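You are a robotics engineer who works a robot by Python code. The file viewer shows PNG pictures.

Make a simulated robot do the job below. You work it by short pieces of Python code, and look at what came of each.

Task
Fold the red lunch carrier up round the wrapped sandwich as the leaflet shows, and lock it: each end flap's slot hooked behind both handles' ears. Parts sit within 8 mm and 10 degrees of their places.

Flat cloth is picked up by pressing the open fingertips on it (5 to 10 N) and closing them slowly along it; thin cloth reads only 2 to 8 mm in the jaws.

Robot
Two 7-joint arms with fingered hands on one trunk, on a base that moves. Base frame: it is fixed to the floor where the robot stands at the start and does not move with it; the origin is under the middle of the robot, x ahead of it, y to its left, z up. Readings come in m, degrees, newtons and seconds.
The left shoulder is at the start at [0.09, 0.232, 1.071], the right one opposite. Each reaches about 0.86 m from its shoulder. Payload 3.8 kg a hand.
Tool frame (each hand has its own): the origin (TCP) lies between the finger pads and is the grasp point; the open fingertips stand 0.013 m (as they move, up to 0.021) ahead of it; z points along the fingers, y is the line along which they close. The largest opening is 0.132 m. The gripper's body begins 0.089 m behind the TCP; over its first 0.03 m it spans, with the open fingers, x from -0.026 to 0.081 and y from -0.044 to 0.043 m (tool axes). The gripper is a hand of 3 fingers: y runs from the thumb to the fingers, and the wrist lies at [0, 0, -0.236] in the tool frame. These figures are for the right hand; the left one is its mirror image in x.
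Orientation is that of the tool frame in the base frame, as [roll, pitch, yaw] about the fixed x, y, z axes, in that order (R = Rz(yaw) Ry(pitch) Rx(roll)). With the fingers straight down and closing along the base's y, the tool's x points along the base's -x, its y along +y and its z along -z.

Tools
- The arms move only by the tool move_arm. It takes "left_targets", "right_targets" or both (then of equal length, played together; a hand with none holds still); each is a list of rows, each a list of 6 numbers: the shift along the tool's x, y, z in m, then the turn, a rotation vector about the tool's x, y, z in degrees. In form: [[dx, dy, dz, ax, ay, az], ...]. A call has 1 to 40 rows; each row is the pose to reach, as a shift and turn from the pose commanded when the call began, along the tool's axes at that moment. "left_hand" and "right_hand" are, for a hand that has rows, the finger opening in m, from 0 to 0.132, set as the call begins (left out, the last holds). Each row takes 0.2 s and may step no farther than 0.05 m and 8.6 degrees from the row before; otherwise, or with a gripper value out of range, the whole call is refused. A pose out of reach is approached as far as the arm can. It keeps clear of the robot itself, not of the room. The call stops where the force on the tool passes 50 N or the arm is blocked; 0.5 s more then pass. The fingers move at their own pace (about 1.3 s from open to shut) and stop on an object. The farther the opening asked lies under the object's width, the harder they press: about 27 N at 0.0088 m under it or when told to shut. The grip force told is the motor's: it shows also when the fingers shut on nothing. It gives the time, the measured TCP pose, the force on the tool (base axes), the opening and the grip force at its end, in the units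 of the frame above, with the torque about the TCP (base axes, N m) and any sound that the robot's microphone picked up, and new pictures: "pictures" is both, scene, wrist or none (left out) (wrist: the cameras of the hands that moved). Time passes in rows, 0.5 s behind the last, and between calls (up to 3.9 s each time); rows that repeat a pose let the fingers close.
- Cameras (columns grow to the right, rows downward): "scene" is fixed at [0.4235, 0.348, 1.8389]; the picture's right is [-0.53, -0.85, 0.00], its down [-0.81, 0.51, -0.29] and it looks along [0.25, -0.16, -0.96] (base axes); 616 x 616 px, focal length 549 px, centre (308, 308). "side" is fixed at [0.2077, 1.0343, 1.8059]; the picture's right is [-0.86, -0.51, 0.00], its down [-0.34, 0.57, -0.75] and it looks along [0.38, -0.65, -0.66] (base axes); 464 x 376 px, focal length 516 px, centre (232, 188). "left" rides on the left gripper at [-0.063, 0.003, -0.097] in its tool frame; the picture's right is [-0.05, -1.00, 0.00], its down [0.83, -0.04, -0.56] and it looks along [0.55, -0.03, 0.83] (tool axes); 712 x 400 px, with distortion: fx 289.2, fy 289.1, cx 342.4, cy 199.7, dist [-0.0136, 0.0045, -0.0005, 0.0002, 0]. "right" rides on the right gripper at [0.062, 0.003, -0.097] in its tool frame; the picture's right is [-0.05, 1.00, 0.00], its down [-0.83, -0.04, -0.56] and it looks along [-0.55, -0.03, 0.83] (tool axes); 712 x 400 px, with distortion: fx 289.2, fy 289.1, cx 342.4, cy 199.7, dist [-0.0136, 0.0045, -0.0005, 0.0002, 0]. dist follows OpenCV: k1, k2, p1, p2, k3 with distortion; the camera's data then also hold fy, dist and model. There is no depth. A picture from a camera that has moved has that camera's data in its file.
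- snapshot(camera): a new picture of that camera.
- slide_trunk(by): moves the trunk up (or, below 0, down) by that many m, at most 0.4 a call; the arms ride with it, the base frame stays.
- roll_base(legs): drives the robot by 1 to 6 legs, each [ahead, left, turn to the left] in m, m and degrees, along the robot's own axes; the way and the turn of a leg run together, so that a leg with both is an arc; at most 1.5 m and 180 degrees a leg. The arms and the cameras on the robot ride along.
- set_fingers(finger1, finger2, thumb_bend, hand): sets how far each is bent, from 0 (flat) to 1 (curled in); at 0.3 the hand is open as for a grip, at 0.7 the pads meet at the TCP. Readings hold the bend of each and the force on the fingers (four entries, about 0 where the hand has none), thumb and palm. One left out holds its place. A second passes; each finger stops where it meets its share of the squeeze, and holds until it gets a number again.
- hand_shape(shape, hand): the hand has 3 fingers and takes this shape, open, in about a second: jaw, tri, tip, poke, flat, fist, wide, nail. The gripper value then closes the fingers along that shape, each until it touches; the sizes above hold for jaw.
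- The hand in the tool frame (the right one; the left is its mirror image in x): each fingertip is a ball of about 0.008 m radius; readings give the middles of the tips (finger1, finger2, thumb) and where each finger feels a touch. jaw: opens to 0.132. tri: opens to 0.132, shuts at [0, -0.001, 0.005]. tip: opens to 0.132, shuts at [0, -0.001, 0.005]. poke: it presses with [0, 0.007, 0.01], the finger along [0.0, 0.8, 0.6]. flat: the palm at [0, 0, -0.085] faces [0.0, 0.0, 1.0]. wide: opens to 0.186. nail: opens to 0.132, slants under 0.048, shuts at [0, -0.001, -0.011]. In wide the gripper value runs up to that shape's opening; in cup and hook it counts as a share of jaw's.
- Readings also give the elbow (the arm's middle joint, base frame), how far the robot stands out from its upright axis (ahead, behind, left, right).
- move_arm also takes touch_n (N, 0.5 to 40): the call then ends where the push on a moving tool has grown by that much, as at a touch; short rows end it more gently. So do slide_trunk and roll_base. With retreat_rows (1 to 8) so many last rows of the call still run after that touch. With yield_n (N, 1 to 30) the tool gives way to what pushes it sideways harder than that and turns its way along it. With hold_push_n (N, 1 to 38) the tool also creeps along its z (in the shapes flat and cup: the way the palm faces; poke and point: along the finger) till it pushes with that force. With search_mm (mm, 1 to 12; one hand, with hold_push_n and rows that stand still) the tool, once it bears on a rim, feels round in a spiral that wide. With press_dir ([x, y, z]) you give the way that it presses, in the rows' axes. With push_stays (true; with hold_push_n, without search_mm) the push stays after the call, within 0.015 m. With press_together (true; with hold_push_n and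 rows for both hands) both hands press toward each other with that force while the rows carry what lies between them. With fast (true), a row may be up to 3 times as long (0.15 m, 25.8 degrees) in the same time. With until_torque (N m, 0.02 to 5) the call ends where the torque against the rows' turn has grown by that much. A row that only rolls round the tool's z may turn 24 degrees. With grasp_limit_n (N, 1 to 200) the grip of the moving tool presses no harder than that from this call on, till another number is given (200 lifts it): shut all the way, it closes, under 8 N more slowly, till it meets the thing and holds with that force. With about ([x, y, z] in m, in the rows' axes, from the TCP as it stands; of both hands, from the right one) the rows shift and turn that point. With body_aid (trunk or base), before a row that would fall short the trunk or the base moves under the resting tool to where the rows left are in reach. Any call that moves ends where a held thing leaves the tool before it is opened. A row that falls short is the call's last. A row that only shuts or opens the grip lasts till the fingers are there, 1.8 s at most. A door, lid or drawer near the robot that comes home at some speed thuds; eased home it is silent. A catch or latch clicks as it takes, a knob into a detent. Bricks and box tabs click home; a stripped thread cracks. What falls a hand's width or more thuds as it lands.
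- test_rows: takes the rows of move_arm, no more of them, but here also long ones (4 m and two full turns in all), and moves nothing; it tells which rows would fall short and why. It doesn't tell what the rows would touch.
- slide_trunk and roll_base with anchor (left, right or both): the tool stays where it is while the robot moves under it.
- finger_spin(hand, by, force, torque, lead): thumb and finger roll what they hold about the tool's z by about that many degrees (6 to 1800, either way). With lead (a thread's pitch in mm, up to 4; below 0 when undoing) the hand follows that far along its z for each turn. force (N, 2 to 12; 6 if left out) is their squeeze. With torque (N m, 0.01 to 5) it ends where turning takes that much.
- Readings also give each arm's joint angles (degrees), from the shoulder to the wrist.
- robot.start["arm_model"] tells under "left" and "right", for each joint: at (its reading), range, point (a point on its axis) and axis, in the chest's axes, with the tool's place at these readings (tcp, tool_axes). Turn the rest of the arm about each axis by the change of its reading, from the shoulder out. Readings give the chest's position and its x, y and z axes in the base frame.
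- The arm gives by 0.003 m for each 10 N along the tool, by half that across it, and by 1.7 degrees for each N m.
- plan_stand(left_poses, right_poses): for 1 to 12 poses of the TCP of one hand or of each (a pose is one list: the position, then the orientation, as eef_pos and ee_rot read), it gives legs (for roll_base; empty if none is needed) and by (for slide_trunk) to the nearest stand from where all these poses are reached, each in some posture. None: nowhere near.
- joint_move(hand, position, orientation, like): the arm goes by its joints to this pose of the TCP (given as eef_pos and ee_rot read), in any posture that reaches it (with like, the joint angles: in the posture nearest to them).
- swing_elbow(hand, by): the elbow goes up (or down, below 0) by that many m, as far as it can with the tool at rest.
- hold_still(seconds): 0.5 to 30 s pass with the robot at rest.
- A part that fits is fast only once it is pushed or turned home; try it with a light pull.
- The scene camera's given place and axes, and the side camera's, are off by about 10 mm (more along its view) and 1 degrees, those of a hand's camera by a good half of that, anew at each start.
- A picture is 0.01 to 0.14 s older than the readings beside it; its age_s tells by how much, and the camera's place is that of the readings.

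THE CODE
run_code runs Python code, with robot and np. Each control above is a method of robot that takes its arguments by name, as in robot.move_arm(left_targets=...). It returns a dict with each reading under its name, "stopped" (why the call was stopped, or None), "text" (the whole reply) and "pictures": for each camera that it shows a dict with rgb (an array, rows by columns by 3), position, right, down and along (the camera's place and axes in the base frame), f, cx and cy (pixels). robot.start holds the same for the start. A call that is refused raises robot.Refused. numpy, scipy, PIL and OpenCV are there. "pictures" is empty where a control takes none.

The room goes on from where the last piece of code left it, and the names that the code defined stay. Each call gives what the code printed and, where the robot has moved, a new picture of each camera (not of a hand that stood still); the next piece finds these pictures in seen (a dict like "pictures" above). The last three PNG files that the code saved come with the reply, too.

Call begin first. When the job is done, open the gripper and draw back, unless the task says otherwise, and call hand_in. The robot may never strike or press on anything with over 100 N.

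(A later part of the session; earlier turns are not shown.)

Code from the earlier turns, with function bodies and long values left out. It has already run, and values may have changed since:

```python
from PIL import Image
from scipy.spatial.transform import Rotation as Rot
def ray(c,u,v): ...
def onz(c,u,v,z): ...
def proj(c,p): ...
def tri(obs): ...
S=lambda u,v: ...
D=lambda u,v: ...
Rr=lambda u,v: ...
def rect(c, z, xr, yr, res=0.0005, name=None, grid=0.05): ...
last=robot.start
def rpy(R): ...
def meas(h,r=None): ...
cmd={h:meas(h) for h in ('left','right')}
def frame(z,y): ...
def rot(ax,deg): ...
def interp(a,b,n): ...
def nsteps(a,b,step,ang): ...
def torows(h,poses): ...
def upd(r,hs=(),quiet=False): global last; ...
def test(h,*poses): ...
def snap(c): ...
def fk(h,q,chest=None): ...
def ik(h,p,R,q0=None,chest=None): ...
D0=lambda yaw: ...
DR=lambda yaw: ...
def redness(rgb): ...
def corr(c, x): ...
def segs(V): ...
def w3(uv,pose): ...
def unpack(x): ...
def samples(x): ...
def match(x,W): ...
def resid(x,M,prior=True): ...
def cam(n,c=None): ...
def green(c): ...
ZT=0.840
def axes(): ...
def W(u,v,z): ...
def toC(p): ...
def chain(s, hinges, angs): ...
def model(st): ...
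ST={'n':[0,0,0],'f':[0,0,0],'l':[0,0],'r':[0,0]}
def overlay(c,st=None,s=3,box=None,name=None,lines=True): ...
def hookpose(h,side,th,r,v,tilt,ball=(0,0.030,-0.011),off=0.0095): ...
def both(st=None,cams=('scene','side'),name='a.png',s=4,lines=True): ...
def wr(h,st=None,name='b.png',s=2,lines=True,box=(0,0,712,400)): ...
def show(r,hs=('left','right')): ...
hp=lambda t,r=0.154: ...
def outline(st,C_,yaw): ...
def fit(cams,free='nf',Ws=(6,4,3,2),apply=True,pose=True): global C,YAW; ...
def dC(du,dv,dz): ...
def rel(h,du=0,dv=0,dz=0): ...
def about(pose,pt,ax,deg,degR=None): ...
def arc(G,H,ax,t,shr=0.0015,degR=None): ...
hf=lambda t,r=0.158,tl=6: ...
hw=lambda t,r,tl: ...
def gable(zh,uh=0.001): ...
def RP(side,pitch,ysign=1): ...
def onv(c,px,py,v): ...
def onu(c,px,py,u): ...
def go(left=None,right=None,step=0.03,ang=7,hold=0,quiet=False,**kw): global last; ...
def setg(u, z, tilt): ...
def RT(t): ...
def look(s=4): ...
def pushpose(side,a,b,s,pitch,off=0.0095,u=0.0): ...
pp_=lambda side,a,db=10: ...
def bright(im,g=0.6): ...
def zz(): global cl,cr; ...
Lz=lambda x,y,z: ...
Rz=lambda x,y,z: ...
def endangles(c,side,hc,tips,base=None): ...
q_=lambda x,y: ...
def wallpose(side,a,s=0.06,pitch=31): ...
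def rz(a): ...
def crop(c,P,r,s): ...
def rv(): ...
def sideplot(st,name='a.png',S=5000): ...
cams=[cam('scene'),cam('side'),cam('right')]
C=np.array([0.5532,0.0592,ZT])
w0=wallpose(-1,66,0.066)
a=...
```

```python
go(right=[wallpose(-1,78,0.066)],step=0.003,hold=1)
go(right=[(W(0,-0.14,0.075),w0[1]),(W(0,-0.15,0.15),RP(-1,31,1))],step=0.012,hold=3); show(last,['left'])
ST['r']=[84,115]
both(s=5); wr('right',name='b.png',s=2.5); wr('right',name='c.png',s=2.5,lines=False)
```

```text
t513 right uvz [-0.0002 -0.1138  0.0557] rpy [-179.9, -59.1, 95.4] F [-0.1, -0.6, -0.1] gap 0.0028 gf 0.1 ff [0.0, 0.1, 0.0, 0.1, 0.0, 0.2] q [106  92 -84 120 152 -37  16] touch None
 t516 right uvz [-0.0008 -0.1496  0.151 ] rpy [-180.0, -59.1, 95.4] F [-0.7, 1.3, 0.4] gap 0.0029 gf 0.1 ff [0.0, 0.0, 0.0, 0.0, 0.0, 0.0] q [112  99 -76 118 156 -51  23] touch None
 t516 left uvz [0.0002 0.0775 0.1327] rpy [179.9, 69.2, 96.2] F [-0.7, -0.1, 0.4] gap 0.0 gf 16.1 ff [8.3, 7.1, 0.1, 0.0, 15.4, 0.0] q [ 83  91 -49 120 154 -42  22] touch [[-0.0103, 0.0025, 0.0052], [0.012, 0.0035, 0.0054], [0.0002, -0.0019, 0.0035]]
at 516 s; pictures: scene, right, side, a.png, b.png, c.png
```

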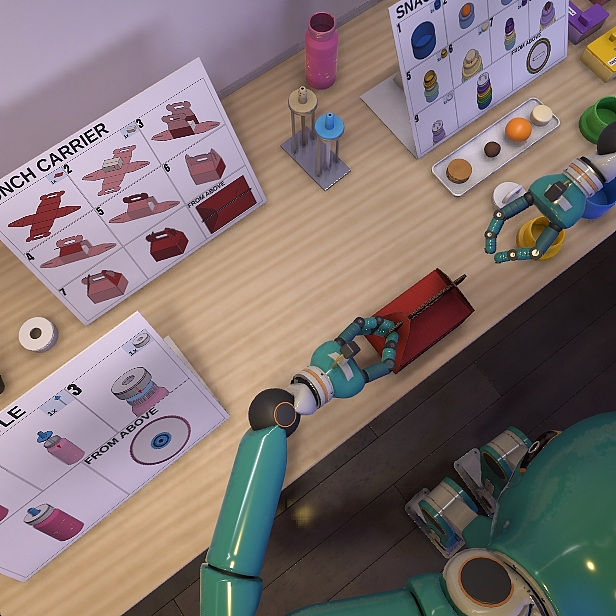

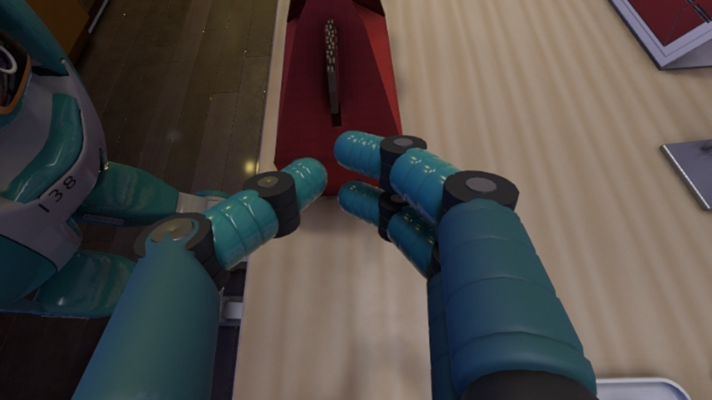

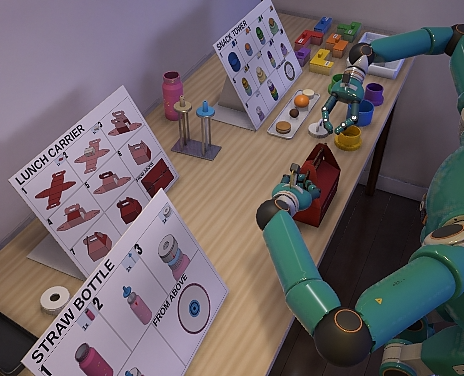

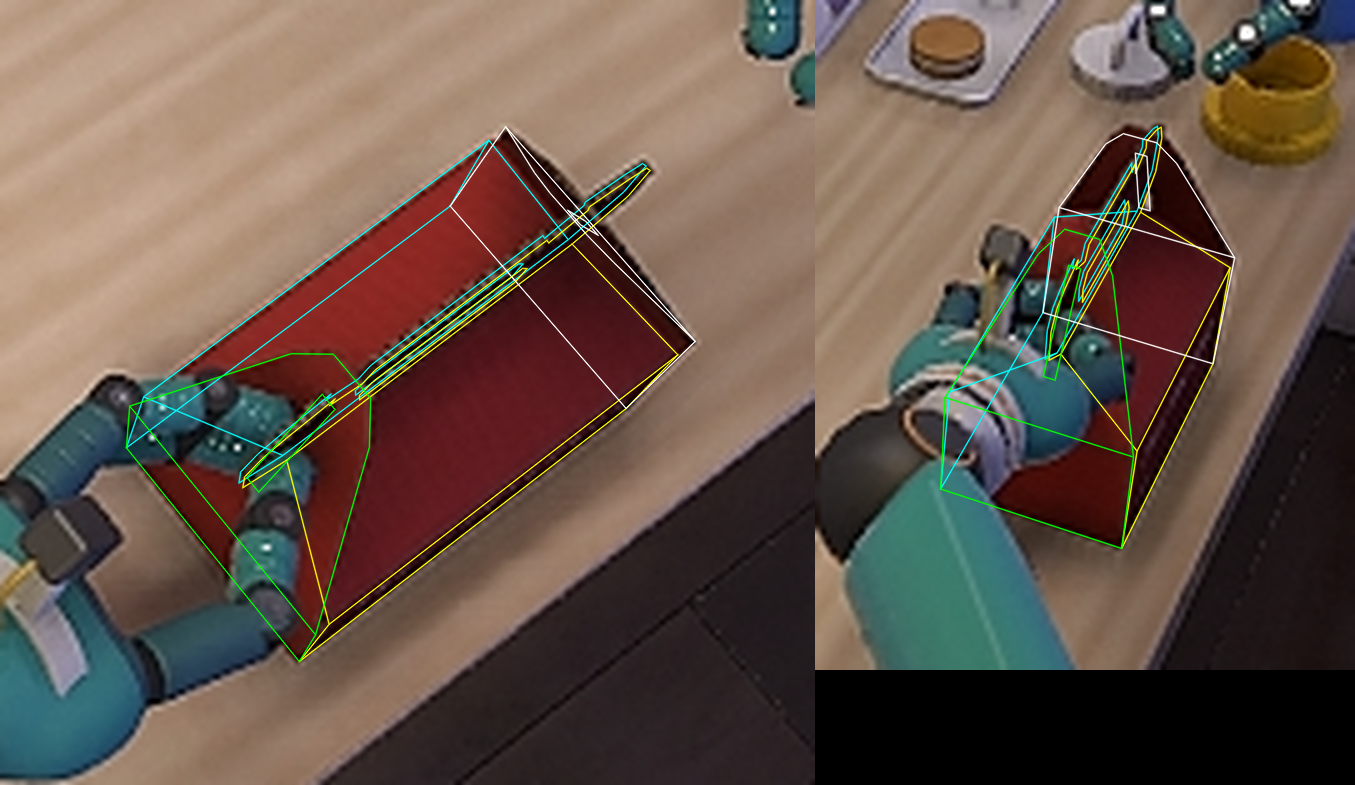

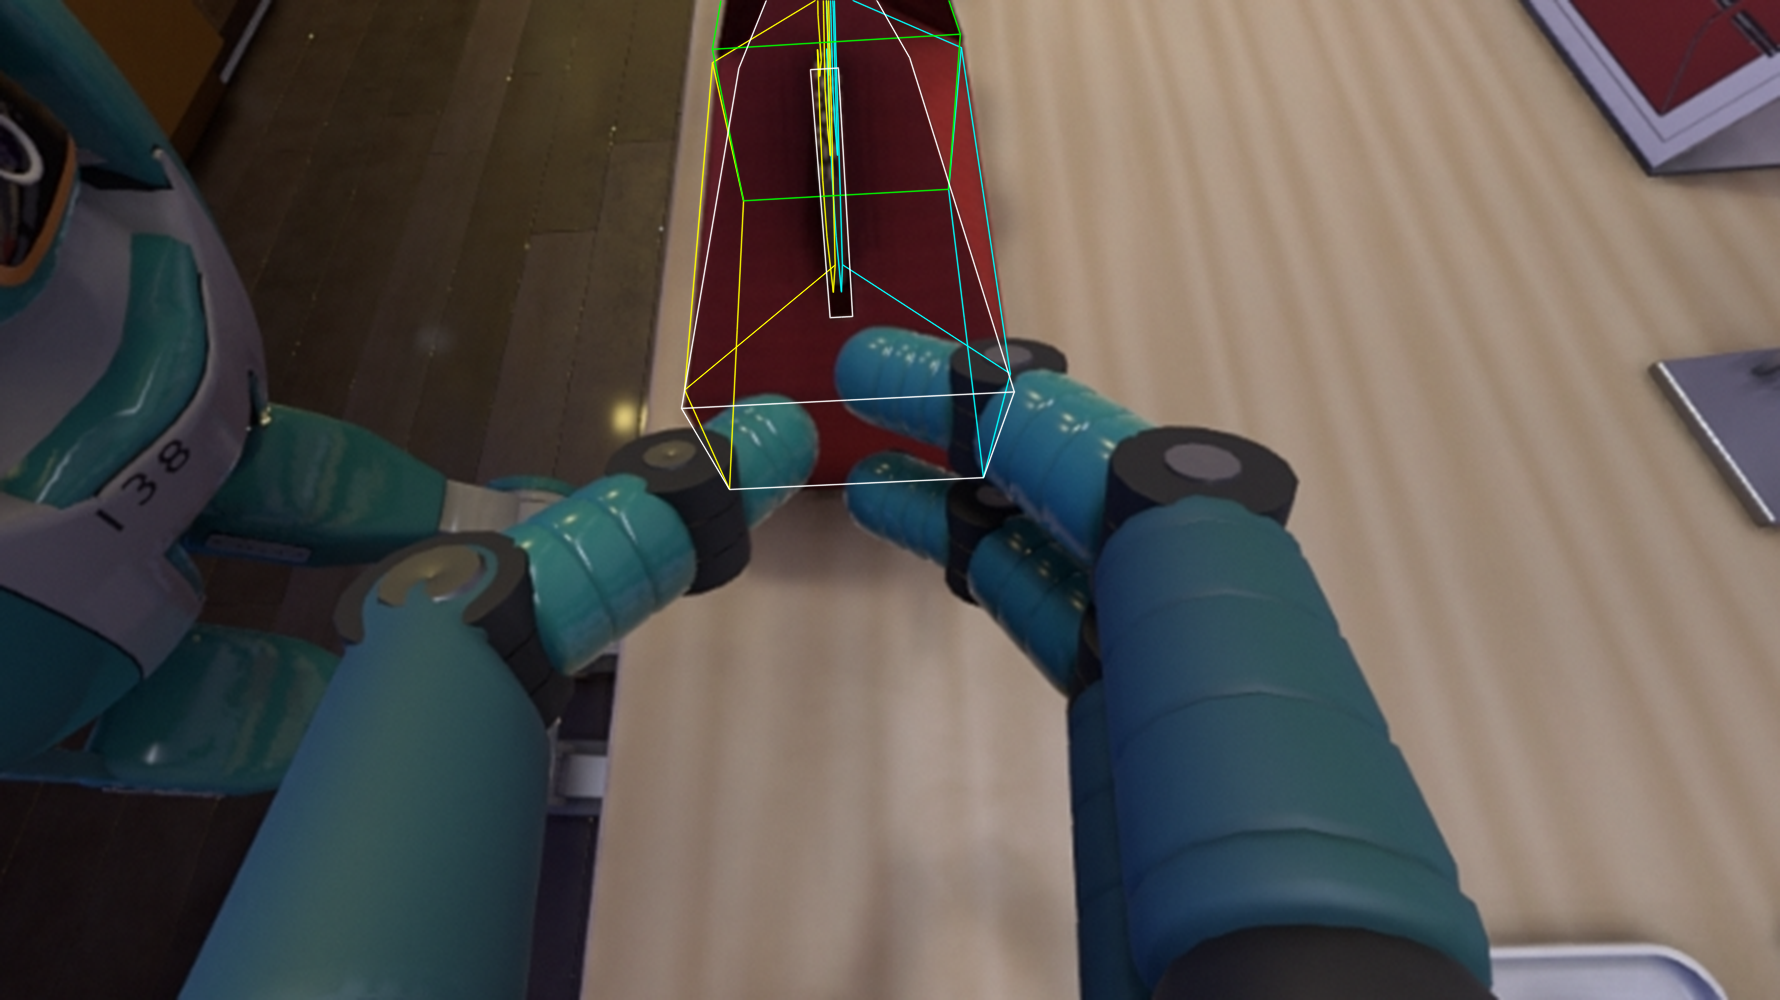

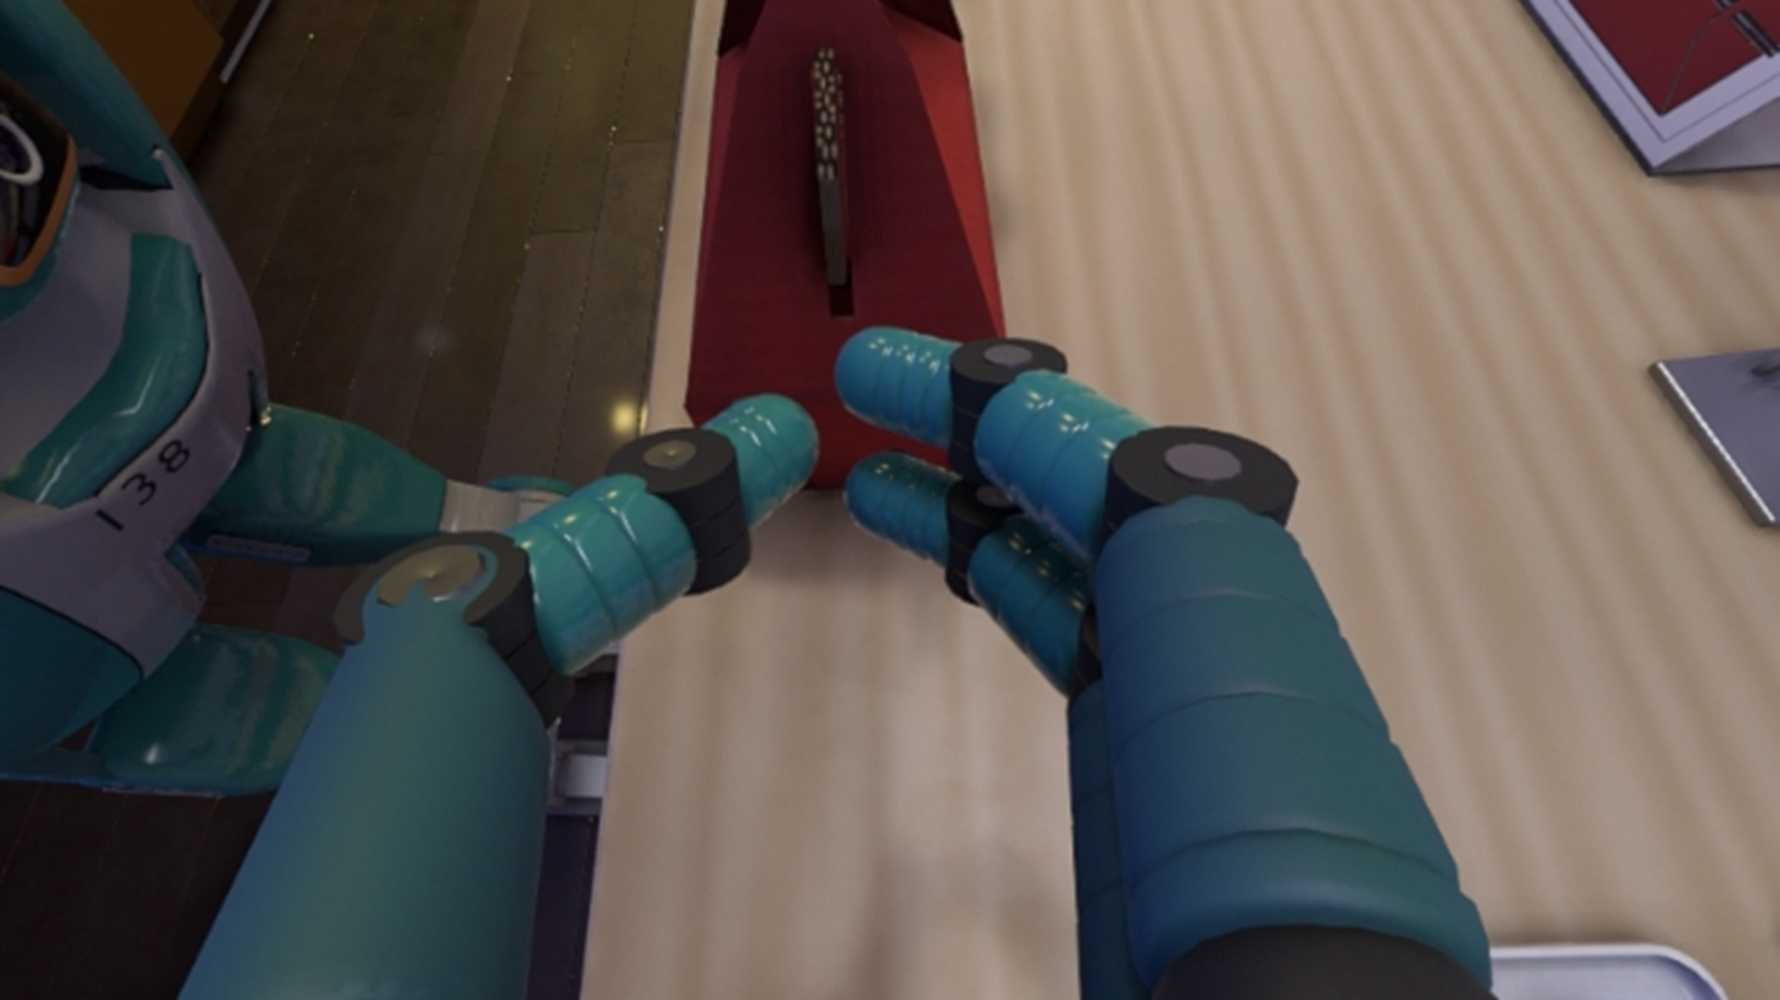

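```python
go(left=cmd['left'],hold=5,left_hand=0.018)
go(left=rel('left',0,0.02,0.006),step=0.005,hold=1)
go(left=(W(0,0.15,0.16),RP(1,28,1)),right=(W(0,-0.15,0.175),RP(-1,28,1)),step=0.012,hold=4,left_hand=0.07,right_hand=0.07)
ST['r']=[84,112];ST['l']=[85,111];setg(0,0.1045,0)
both(s=5); 
a=overlay(cam('left'),s=3.6,box=(220,0,490,260),lines=False);b=overlay(cam('right'),s=3.6,box=(220,0,490,260),lines=False)
Image.fromarray((255*(np.hstack([a,b])/255.)**0.7).astype(np.uint8)).save('b.png')
a=overlay(cam('left'),s=3.6,box=(220,0,490,260));b=overlay(cam('right'),s=3.6,box=(220,0,490,260))
Image.fromarray(np.hstack([a,b])).save('c.png')
```

```text
t518 left uvz [0.0002 0.0775 0.1328] rpy [179.9, 69.2, 96.1] F [-0.2, -0.3, -0.2] gap 0.0181 gf 0.1 ff [0.0, 0.2, 0.1, 0.0, 0.1, 0.0] q [ 83  91 -49 120 154 -42  22] touch None
 t520 left uvz [0.0011 0.0973 0.139 ] rpy [180.0, 69.2, 96.1] F [0.0, -0.5, -0.1] gap 0.0181 gf 0.0 ff [0.1, 0.0, 0.0, 0.1, 0.1, 0.0] q [ 74  92 -38 119 154 -46  24] touch None
 t522 left uvz [-0.0013  0.1509  0.1604] rpy [-179.8, 62.3, 96.2] F [0.2, 0.0, -0.6] gap 0.0689 gf 0.1 ff [0.1, 0.1, 0.0, 0.1, 0.0, 0.0] q [ 74  99 -33 114 155 -58  26] touch None
 t522 right uvz [-0.002  -0.1494  0.1749] rpy [-179.9, -62.0, 95.7] F [0.4, -0.5, 0.1] gap 0.07 gf 0.0 ff [0.1, 0.0, 0.0, 0.0, 0.1, 0.1] q [119 100 -80 116 160 -53  22] touch None
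at 522 s; pictures: scene, right, left, side, a.png, b.png, c.png
```

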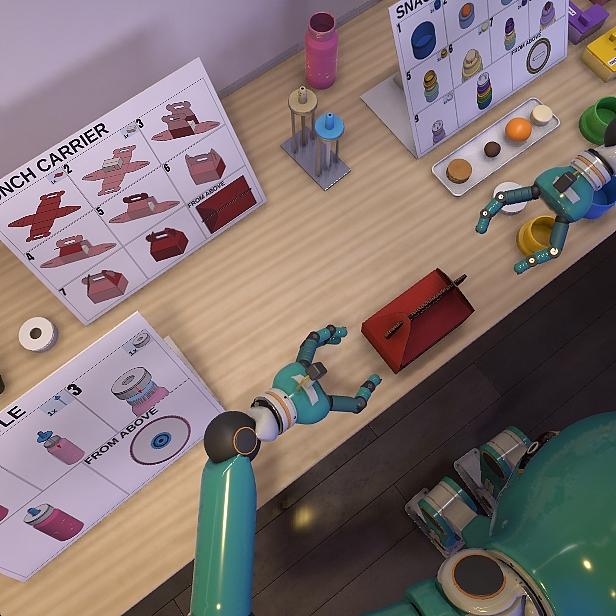

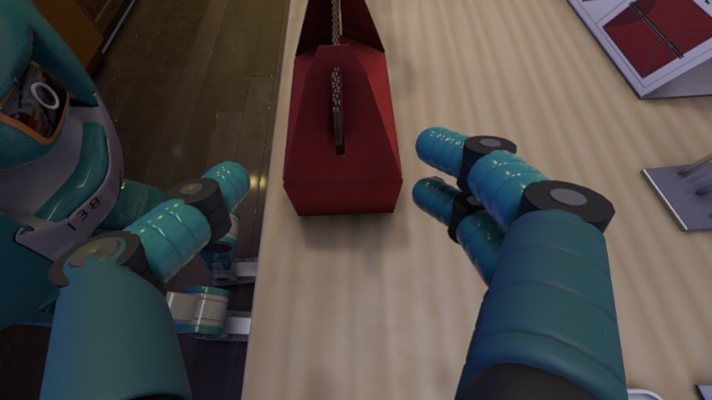

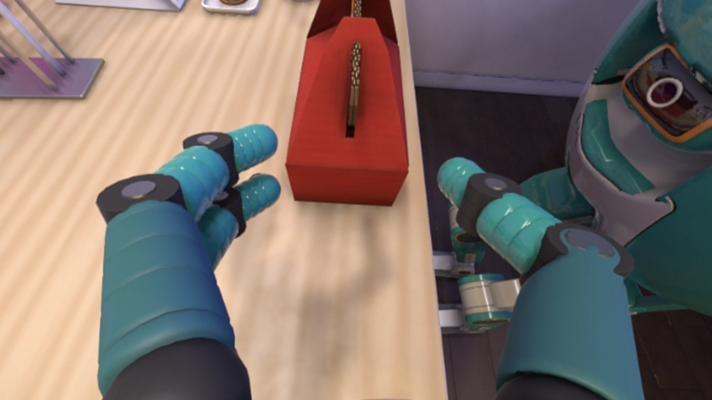

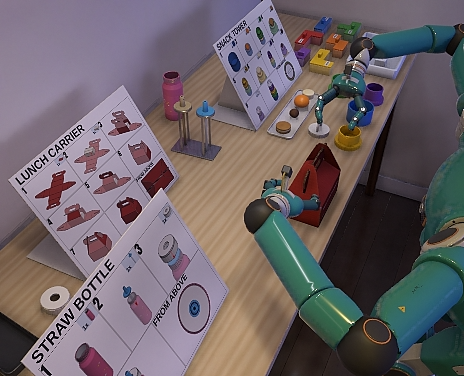

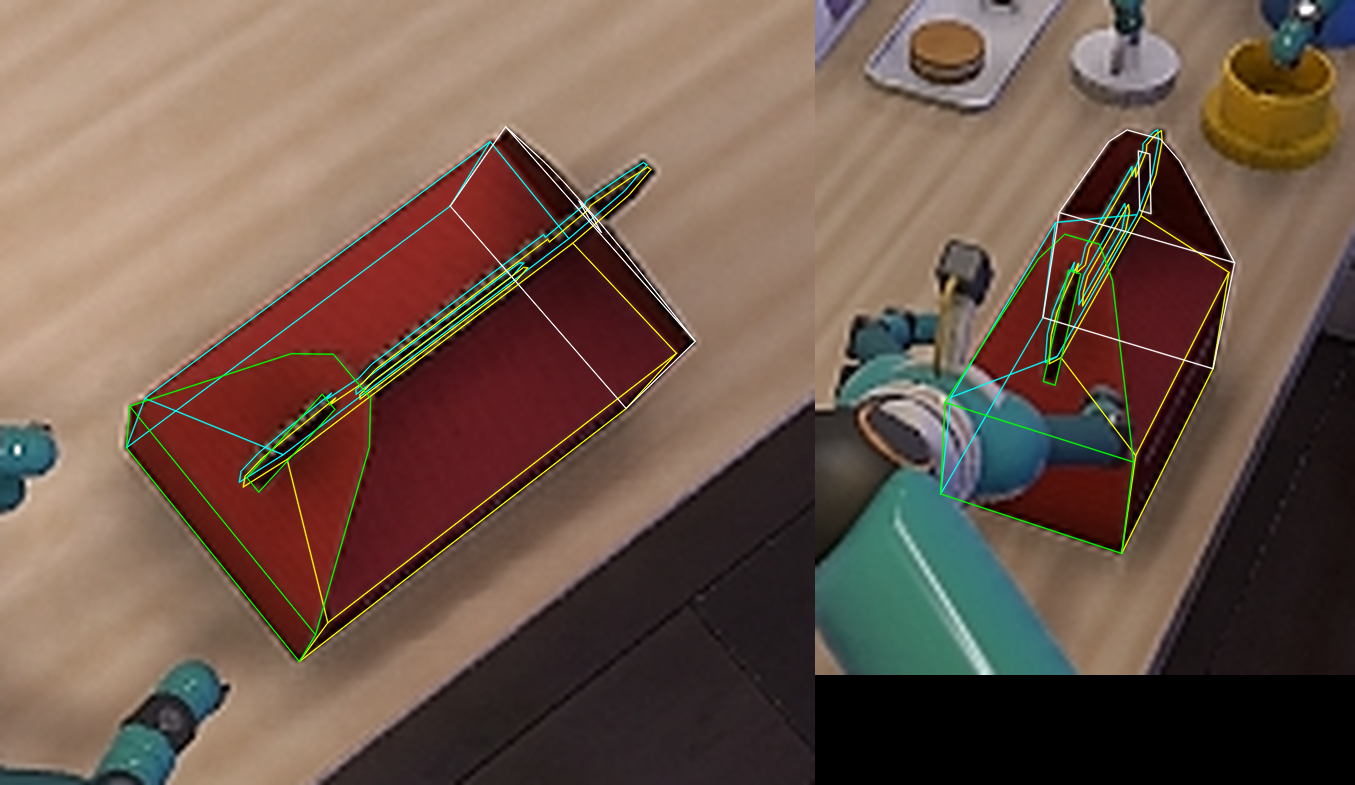

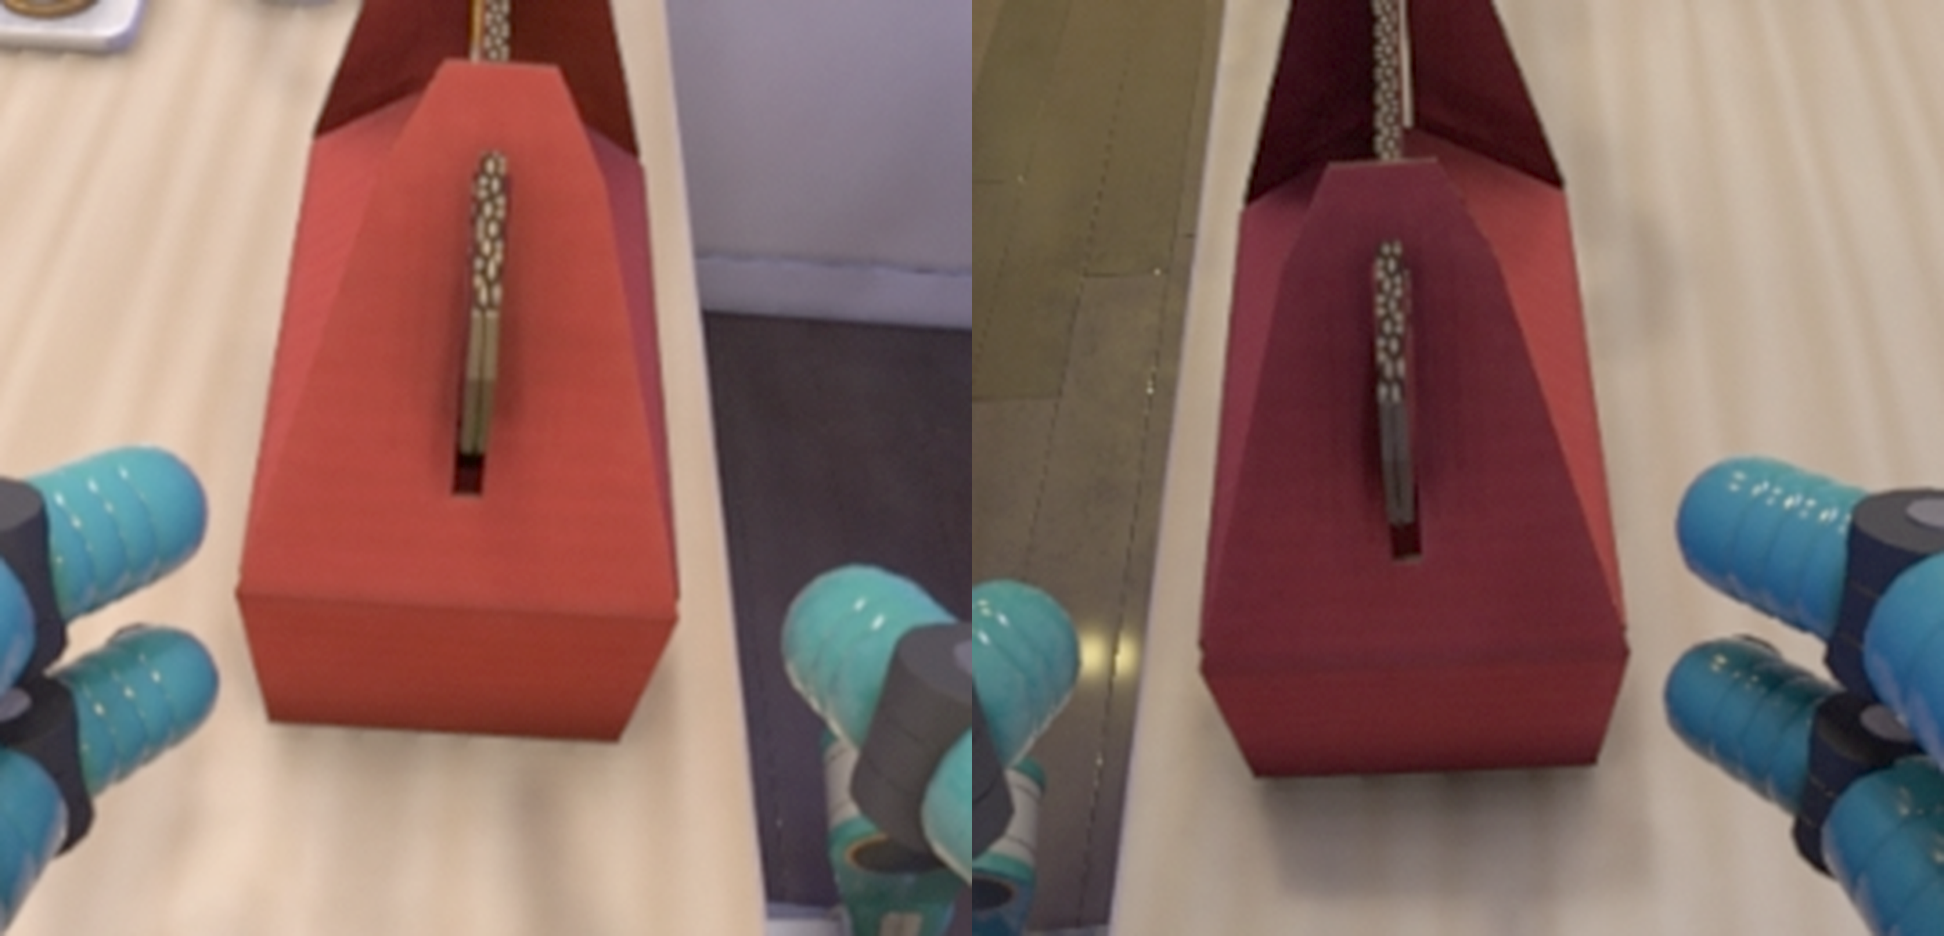

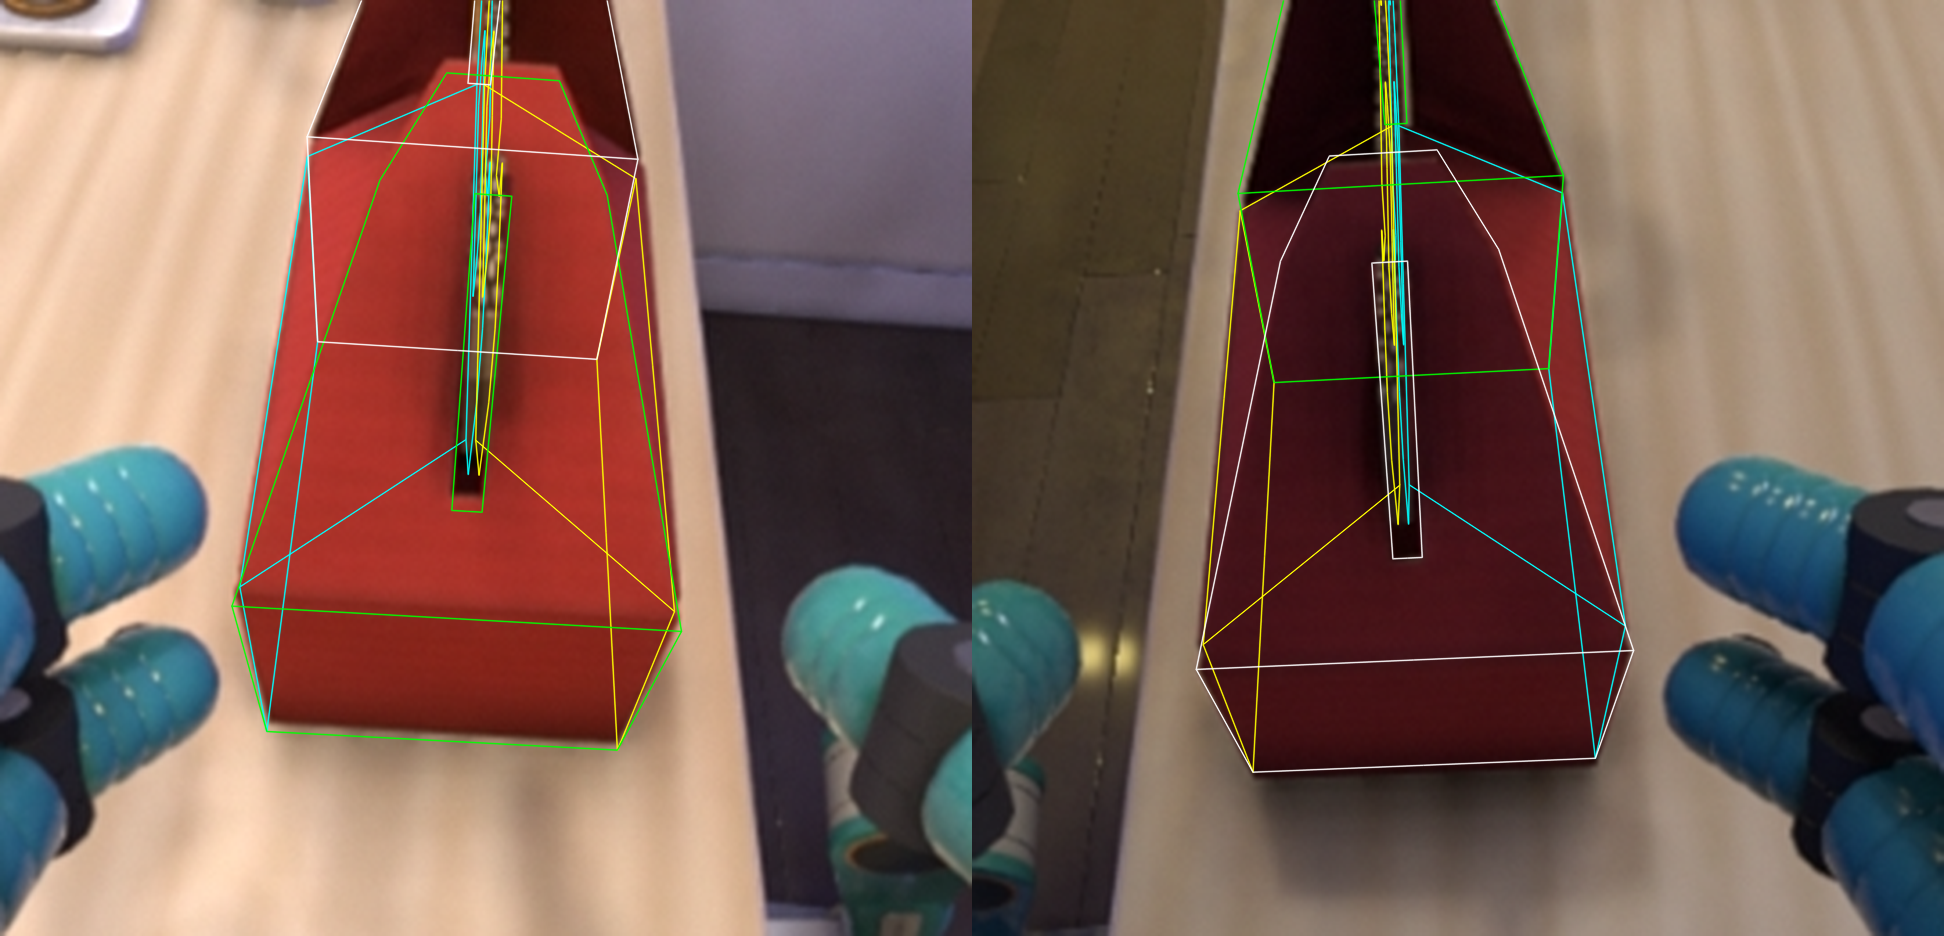

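```python
cl=cam('left');cr=cam('right')
P=lambda x,y:np.array([220+x/3.6,y/3.6])
print('left',endangles(cl,1,[(1,P(238,594)),(-1,P(679,616))],[(1,P(445,60)),(-1,P(558,66))],[(1,P(270,720)),(-1,P(619,741))]))
print('right',endangles(cr,-1,[(-1,P(229,667)),(1,P(657,650))],[(-1,P(357,166)),(1,P(465,160))],[(-1,P(285,777)),(1,P(624,763))]))
# side view from the far side: camera at u=+0.17, looking -u
def campose(h,pos,look_at,up_hint):
    # tool pose so that hand camera sits at pos and looks at look_at
    sx=1 if h=='right' else -1
    cp=np.array([0.062*sx,0.003,-0.097]); al=np.array([-0.55*sx,-0.03,0.83]); al/=np.linalg.norm(al)
    dn=np.array([-0.83*sx,-0.04,-0.56]); dn-=al*(dn@al); dn/=np.linalg.norm(dn)
    A=np.stack([np.cross(dn,al),dn,al],1)
    z=np.array(look_at)-np.array(pos); B=frame(z,-np.array(up_hint,float))
    R=B@A.T; return np.array(pos)-R@cp,R
print(last['chest position'],last.get('stands out'), [k for k in last.keys()])
```

```text
left (array([ 85.4249, 111.3188,  -0.1434,  -3.0291]), np.float64(0.9425132644980749))
right (array([ 85.4209, 107.9014,   0.2475,  -1.5462]), np.float64(1.3278710129492879))
[0.1581, 0.0072, 1.036] [0.517, 0.28, 0.61, 0.601] ['stopped', 'text', 'time_s', 'left_eef_pos', 'left_ee_rot', 'left_ft_force', 'left_mean force', 'left_moment', 'left_finger_gap', 'left_finger_force', 'left_shape', 'left_bend', 'left_finger forces', 'left_fingertips', 'left_joint angles', 'left_elbow', 'right_eef_pos', 'right_ee_rot', 'right_ft_force', 'right_mean force', 'right_moment', 'right_finger_gap', 'right_finger_force', 'right_shape', 'right_bend', 'right_finger forces', 'right_fingertips', 'right_joint angles', 'right_elbow', "left joints allow a turn about the tool's z of", "right joints allow a turn about the tool's z of", 'trunk travel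 left (down, up)', 'robot x, y, heading', 'stands out', 'chest position', 'chest axes', 'pictures']
at 522 s; pictures: none, as the robot has not moved
```

```python
C=C+dC(0,-0.0022,0)
go(left=(W(-0.02,0.20,0.23),RP(1,35,1)),right=(W(-0.02,-0.20,0.23),RP(-1,35,1)),step=0.02,hold=2)
r=robot.roll_base(legs=[[-0.11,0,0]]); upd(r,['left','right']); print(r['robot x, y, heading'],r['chest position'])
for yaw,pitch,pos in ((35,20,(-0.11,-0.07,0.10)),(45,20,(-0.11,-0.08,0.10)),(55,20,(-0.11,-0.08,0.11))):
    d=np.array([np.cos(np.radians(yaw))*np.cos(np.radians(pitch)),np.sin(np.radians(yaw))*np.cos(np.radians(pitch)),-np.sin(np.radians(pitch))])
    R=axes()@frame(d,[np.sin(np.radians(yaw)),-np.cos(np.radians(yaw)),0])
    print(yaw,np.round(axes().T@R[:,0],2)); test('right',(W(-0.12,-0.2,0.2),cmd['right'][1]),(W(*pos),R))
```

```text
t524 left uvz [-0.0217  0.1998  0.231 ] rpy [179.6, 55.0, 95.6] F [0.8, 0.3, -0.5] gap 0.0689 gf 0.0 ff [0.0, 0.0, 0.1, 0.0, 0.0, 0.0] q [ 80 106 -27 108 156 -73  33] touch None
 t524 right uvz [-0.0213 -0.2002  0.2293] rpy [179.8, -55.0, 95.8] F [0.5, 0.2, 0.0] gap 0.0701 gf 0.1 ff [0.0, 0.0, 0.1, 0.0, 0.0, 0.0] q [125 106 -74 112 156 -69  32] touch None
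Traceback (most recent call last):
  File "code98", line 4, in <module>
    r=robot.roll_base(legs=[[-0.11,0,0]]); upd(r,['left','right']); print(r['robot x, y, heading'],r['chest position'])
                                           ~~~^^^^^^^^^^^^^^^^^^^^
  File "code5", line 33, in upd
    for h in hs: cmd[h]=meas(h,r)
                        ~~~~^^^^^
  File "code5", line 9, in meas
    return np.array(r[h+'_eef_pos'],float),Rm(r[h+'_ee_rot'])
                                           ~~^^^^^^^^^^^^^^^^
TypeError: 'numpy.ndarray' object is not callable
at 525 s; pictures: scene, right, left, side
```

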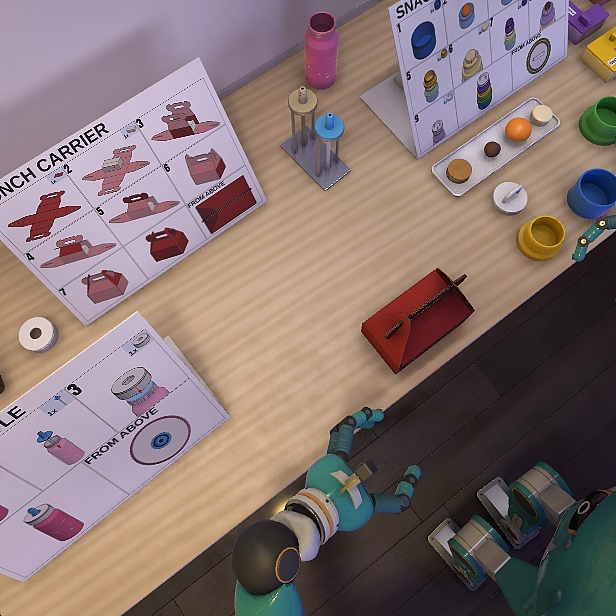

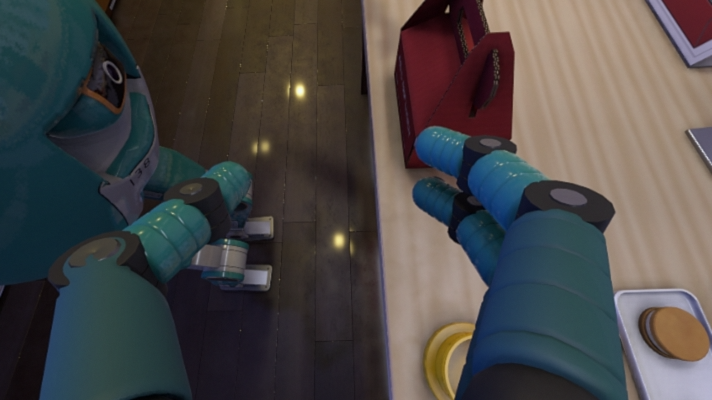

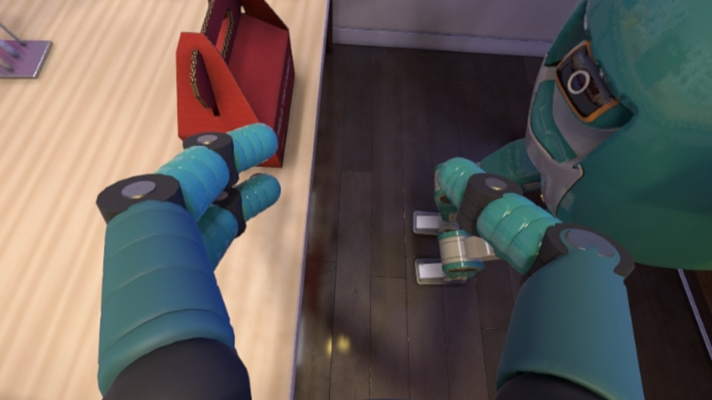

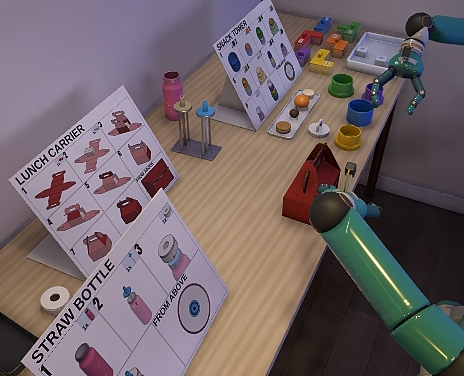

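```python
Rm=lambda rpy: Rot.from_euler('xyz',rpy,degrees=True).as_matrix()
upd(r,['left','right']); print(r['robot x, y, heading'],r['chest position'])
cand={}
for yaw,pitch,pos in ((35,15,(-0.12,-0.07,0.11)),(45,15,(-0.12,-0.08,0.11)),(55,15,(-0.13,-0.07,0.11))):
    d=np.array([np.cos(np.radians(yaw))*np.cos(np.radians(pitch)),np.sin(np.radians(yaw))*np.cos(np.radians(pitch)),-np.sin(np.radians(pitch))])
    R=axes()@frame(d,[np.sin(np.radians(yaw)),-np.cos(np.radians(yaw)),0]); cand[yaw]=(W(*pos),R)
    print(yaw,np.round(axes().T@R[:,0],2)); test('right',(W(*pos),R))
```

```text
t525 left uvz [-0.131   0.2008  0.2303] rpy [179.6, 55.0, 95.6] F [-0.9, 0.7, -0.6] gap 0.0689 gf 0.0 ff [0.0, 0.0, 0.0, 0.1, 0.0, 0.0] q [ 80 106 -27 108 156 -73  32] touch None
 t525 right uvz [-0.1309 -0.2012  0.2304] rpy [179.8, -55.0, 95.9] F [-0.2, -1.1, -0.7] gap 0.0701 gf 0.0 ff [0.0, 0.1, 0.1, 0.1, 0.0, 0.1] q [125 106 -74 112 156 -69  32] touch None
[0.0025, -0.0113, 5.6] [0.0474, -0.0026, 1.0369]
35 [0.21 0.15 0.97]
right hand would fall short: row 1 (row 1: joint 4 at its end (1 is at the shoulder); short by 0.065 m and 22.0 degrees; the last pose is in reach with the trunk moved by 0.1 m; with body_aid the robot looks for a place from which the rows are in reach)
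right fingertips at the last pose, as now bent (base frame): [[0.475, -0.05, 0.96], [0.47, -0.055, 0.936], [0.415, 0.012, 0.948]]
45 [0.18 0.18 0.97]
right hand would fall short: row 1 (row 1: joint 4, 5 at its end (1 is at the shoulder); short by 0.047 m and 14.0 degrees; the last pose is in reach with the trunk moved by 0.1 m; with body_aid the robot looks for a place from which the rows are in reach)
right fingertips at the last pose, as now bent (base frame): [[0.48, -0.054, 0.96], [0.476, -0.06, 0.937], [0.411, -0.003, 0.948]]
55 [0.15 0.21 0.97]
right hand would fall short: row 1 (row 1: joint 4 at its end (1 is at the shoulder); short by 0.054 m and 12.0 degrees; the last pose is in reach with the trunk moved by 0.05 m; with body_aid the robot looks for a place from which the rows are in reach)
right fingertips at the last pose, as now bent (base frame): [[0.472, -0.038, 0.96], [0.47, -0.044, 0.936], [0.395, 0.0, 0.948]]
at 525 s; pictures: scene, side
```

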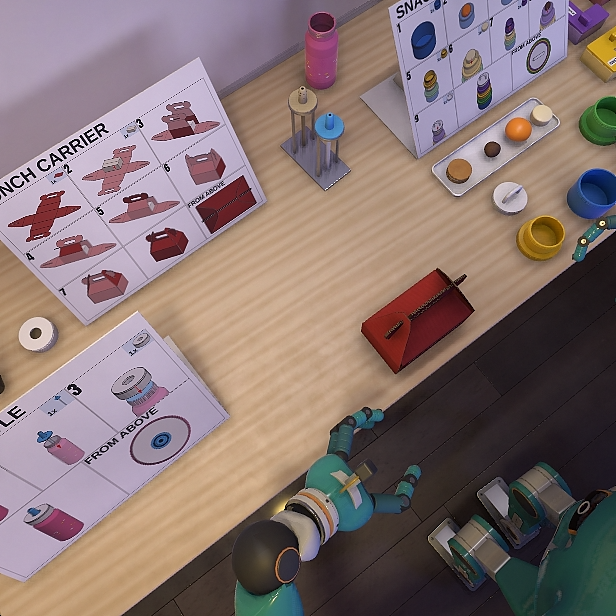

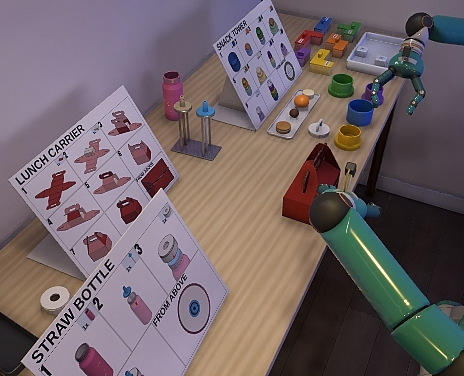

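```python
k=np.radians(68); Rv=axes()@frame([np.cos(k),0,-np.sin(k)],[0,1,0])
pv=W(-0.125,-0.01,0.135)
wp=[(W(-0.13,-0.13,0.21),Rv),(pv,Rv)]
test('right',*wp)
```

```text
every row is in reach
right fingertips at the last pose, as now bent (base frame): [[0.417, 0.076, 0.965], [0.439, 0.08, 0.974], [0.436, -0.008, 0.971]]
at 525 s; pictures: scene, side
```

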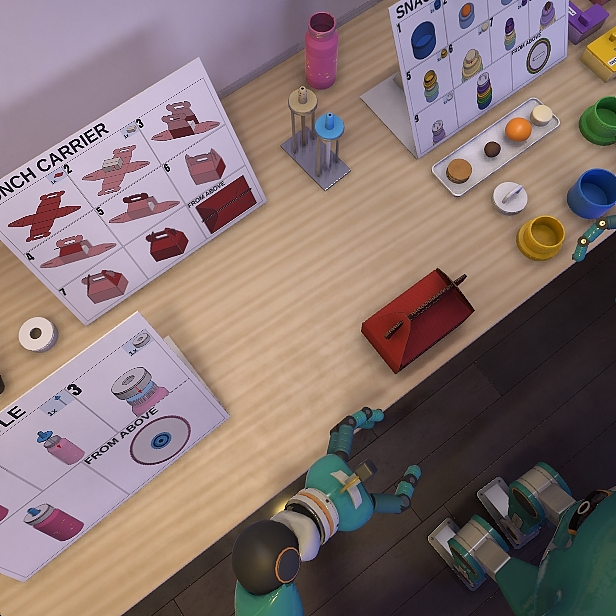

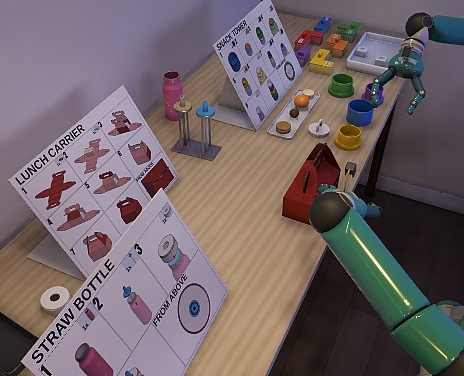

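```python
go(right=wp,step=0.025,hold=4,right_hand=0.132)
ST['l']=[85.4,111];ST['r']=[85.4,110]
c=cam('right')
a=overlay(c,s=5,box=(190,60,520,340),lines=False); Image.fromarray((255*(a[::-1,::-1]/255.)**0.6).astype(np.uint8)).save('a.png')
a=overlay(c,s=5,box=(190,60,520,340)); Image.fromarray(a[::-1,::-1]).save('b.png')
```

```text
t531 right uvz [-0.1267 -0.0084  0.1345] rpy [179.9, 21.8, -174.4] F [0.0, 0.1, -0.7] gap 0.1314 gf 0.1 ff [0.0, 0.0, 0.0, 0.0, 0.0, 0.0] q [142  48 -76 118  96 -92  12] touch None
at 531 s; pictures: scene, right, side, a.png, b.png
```

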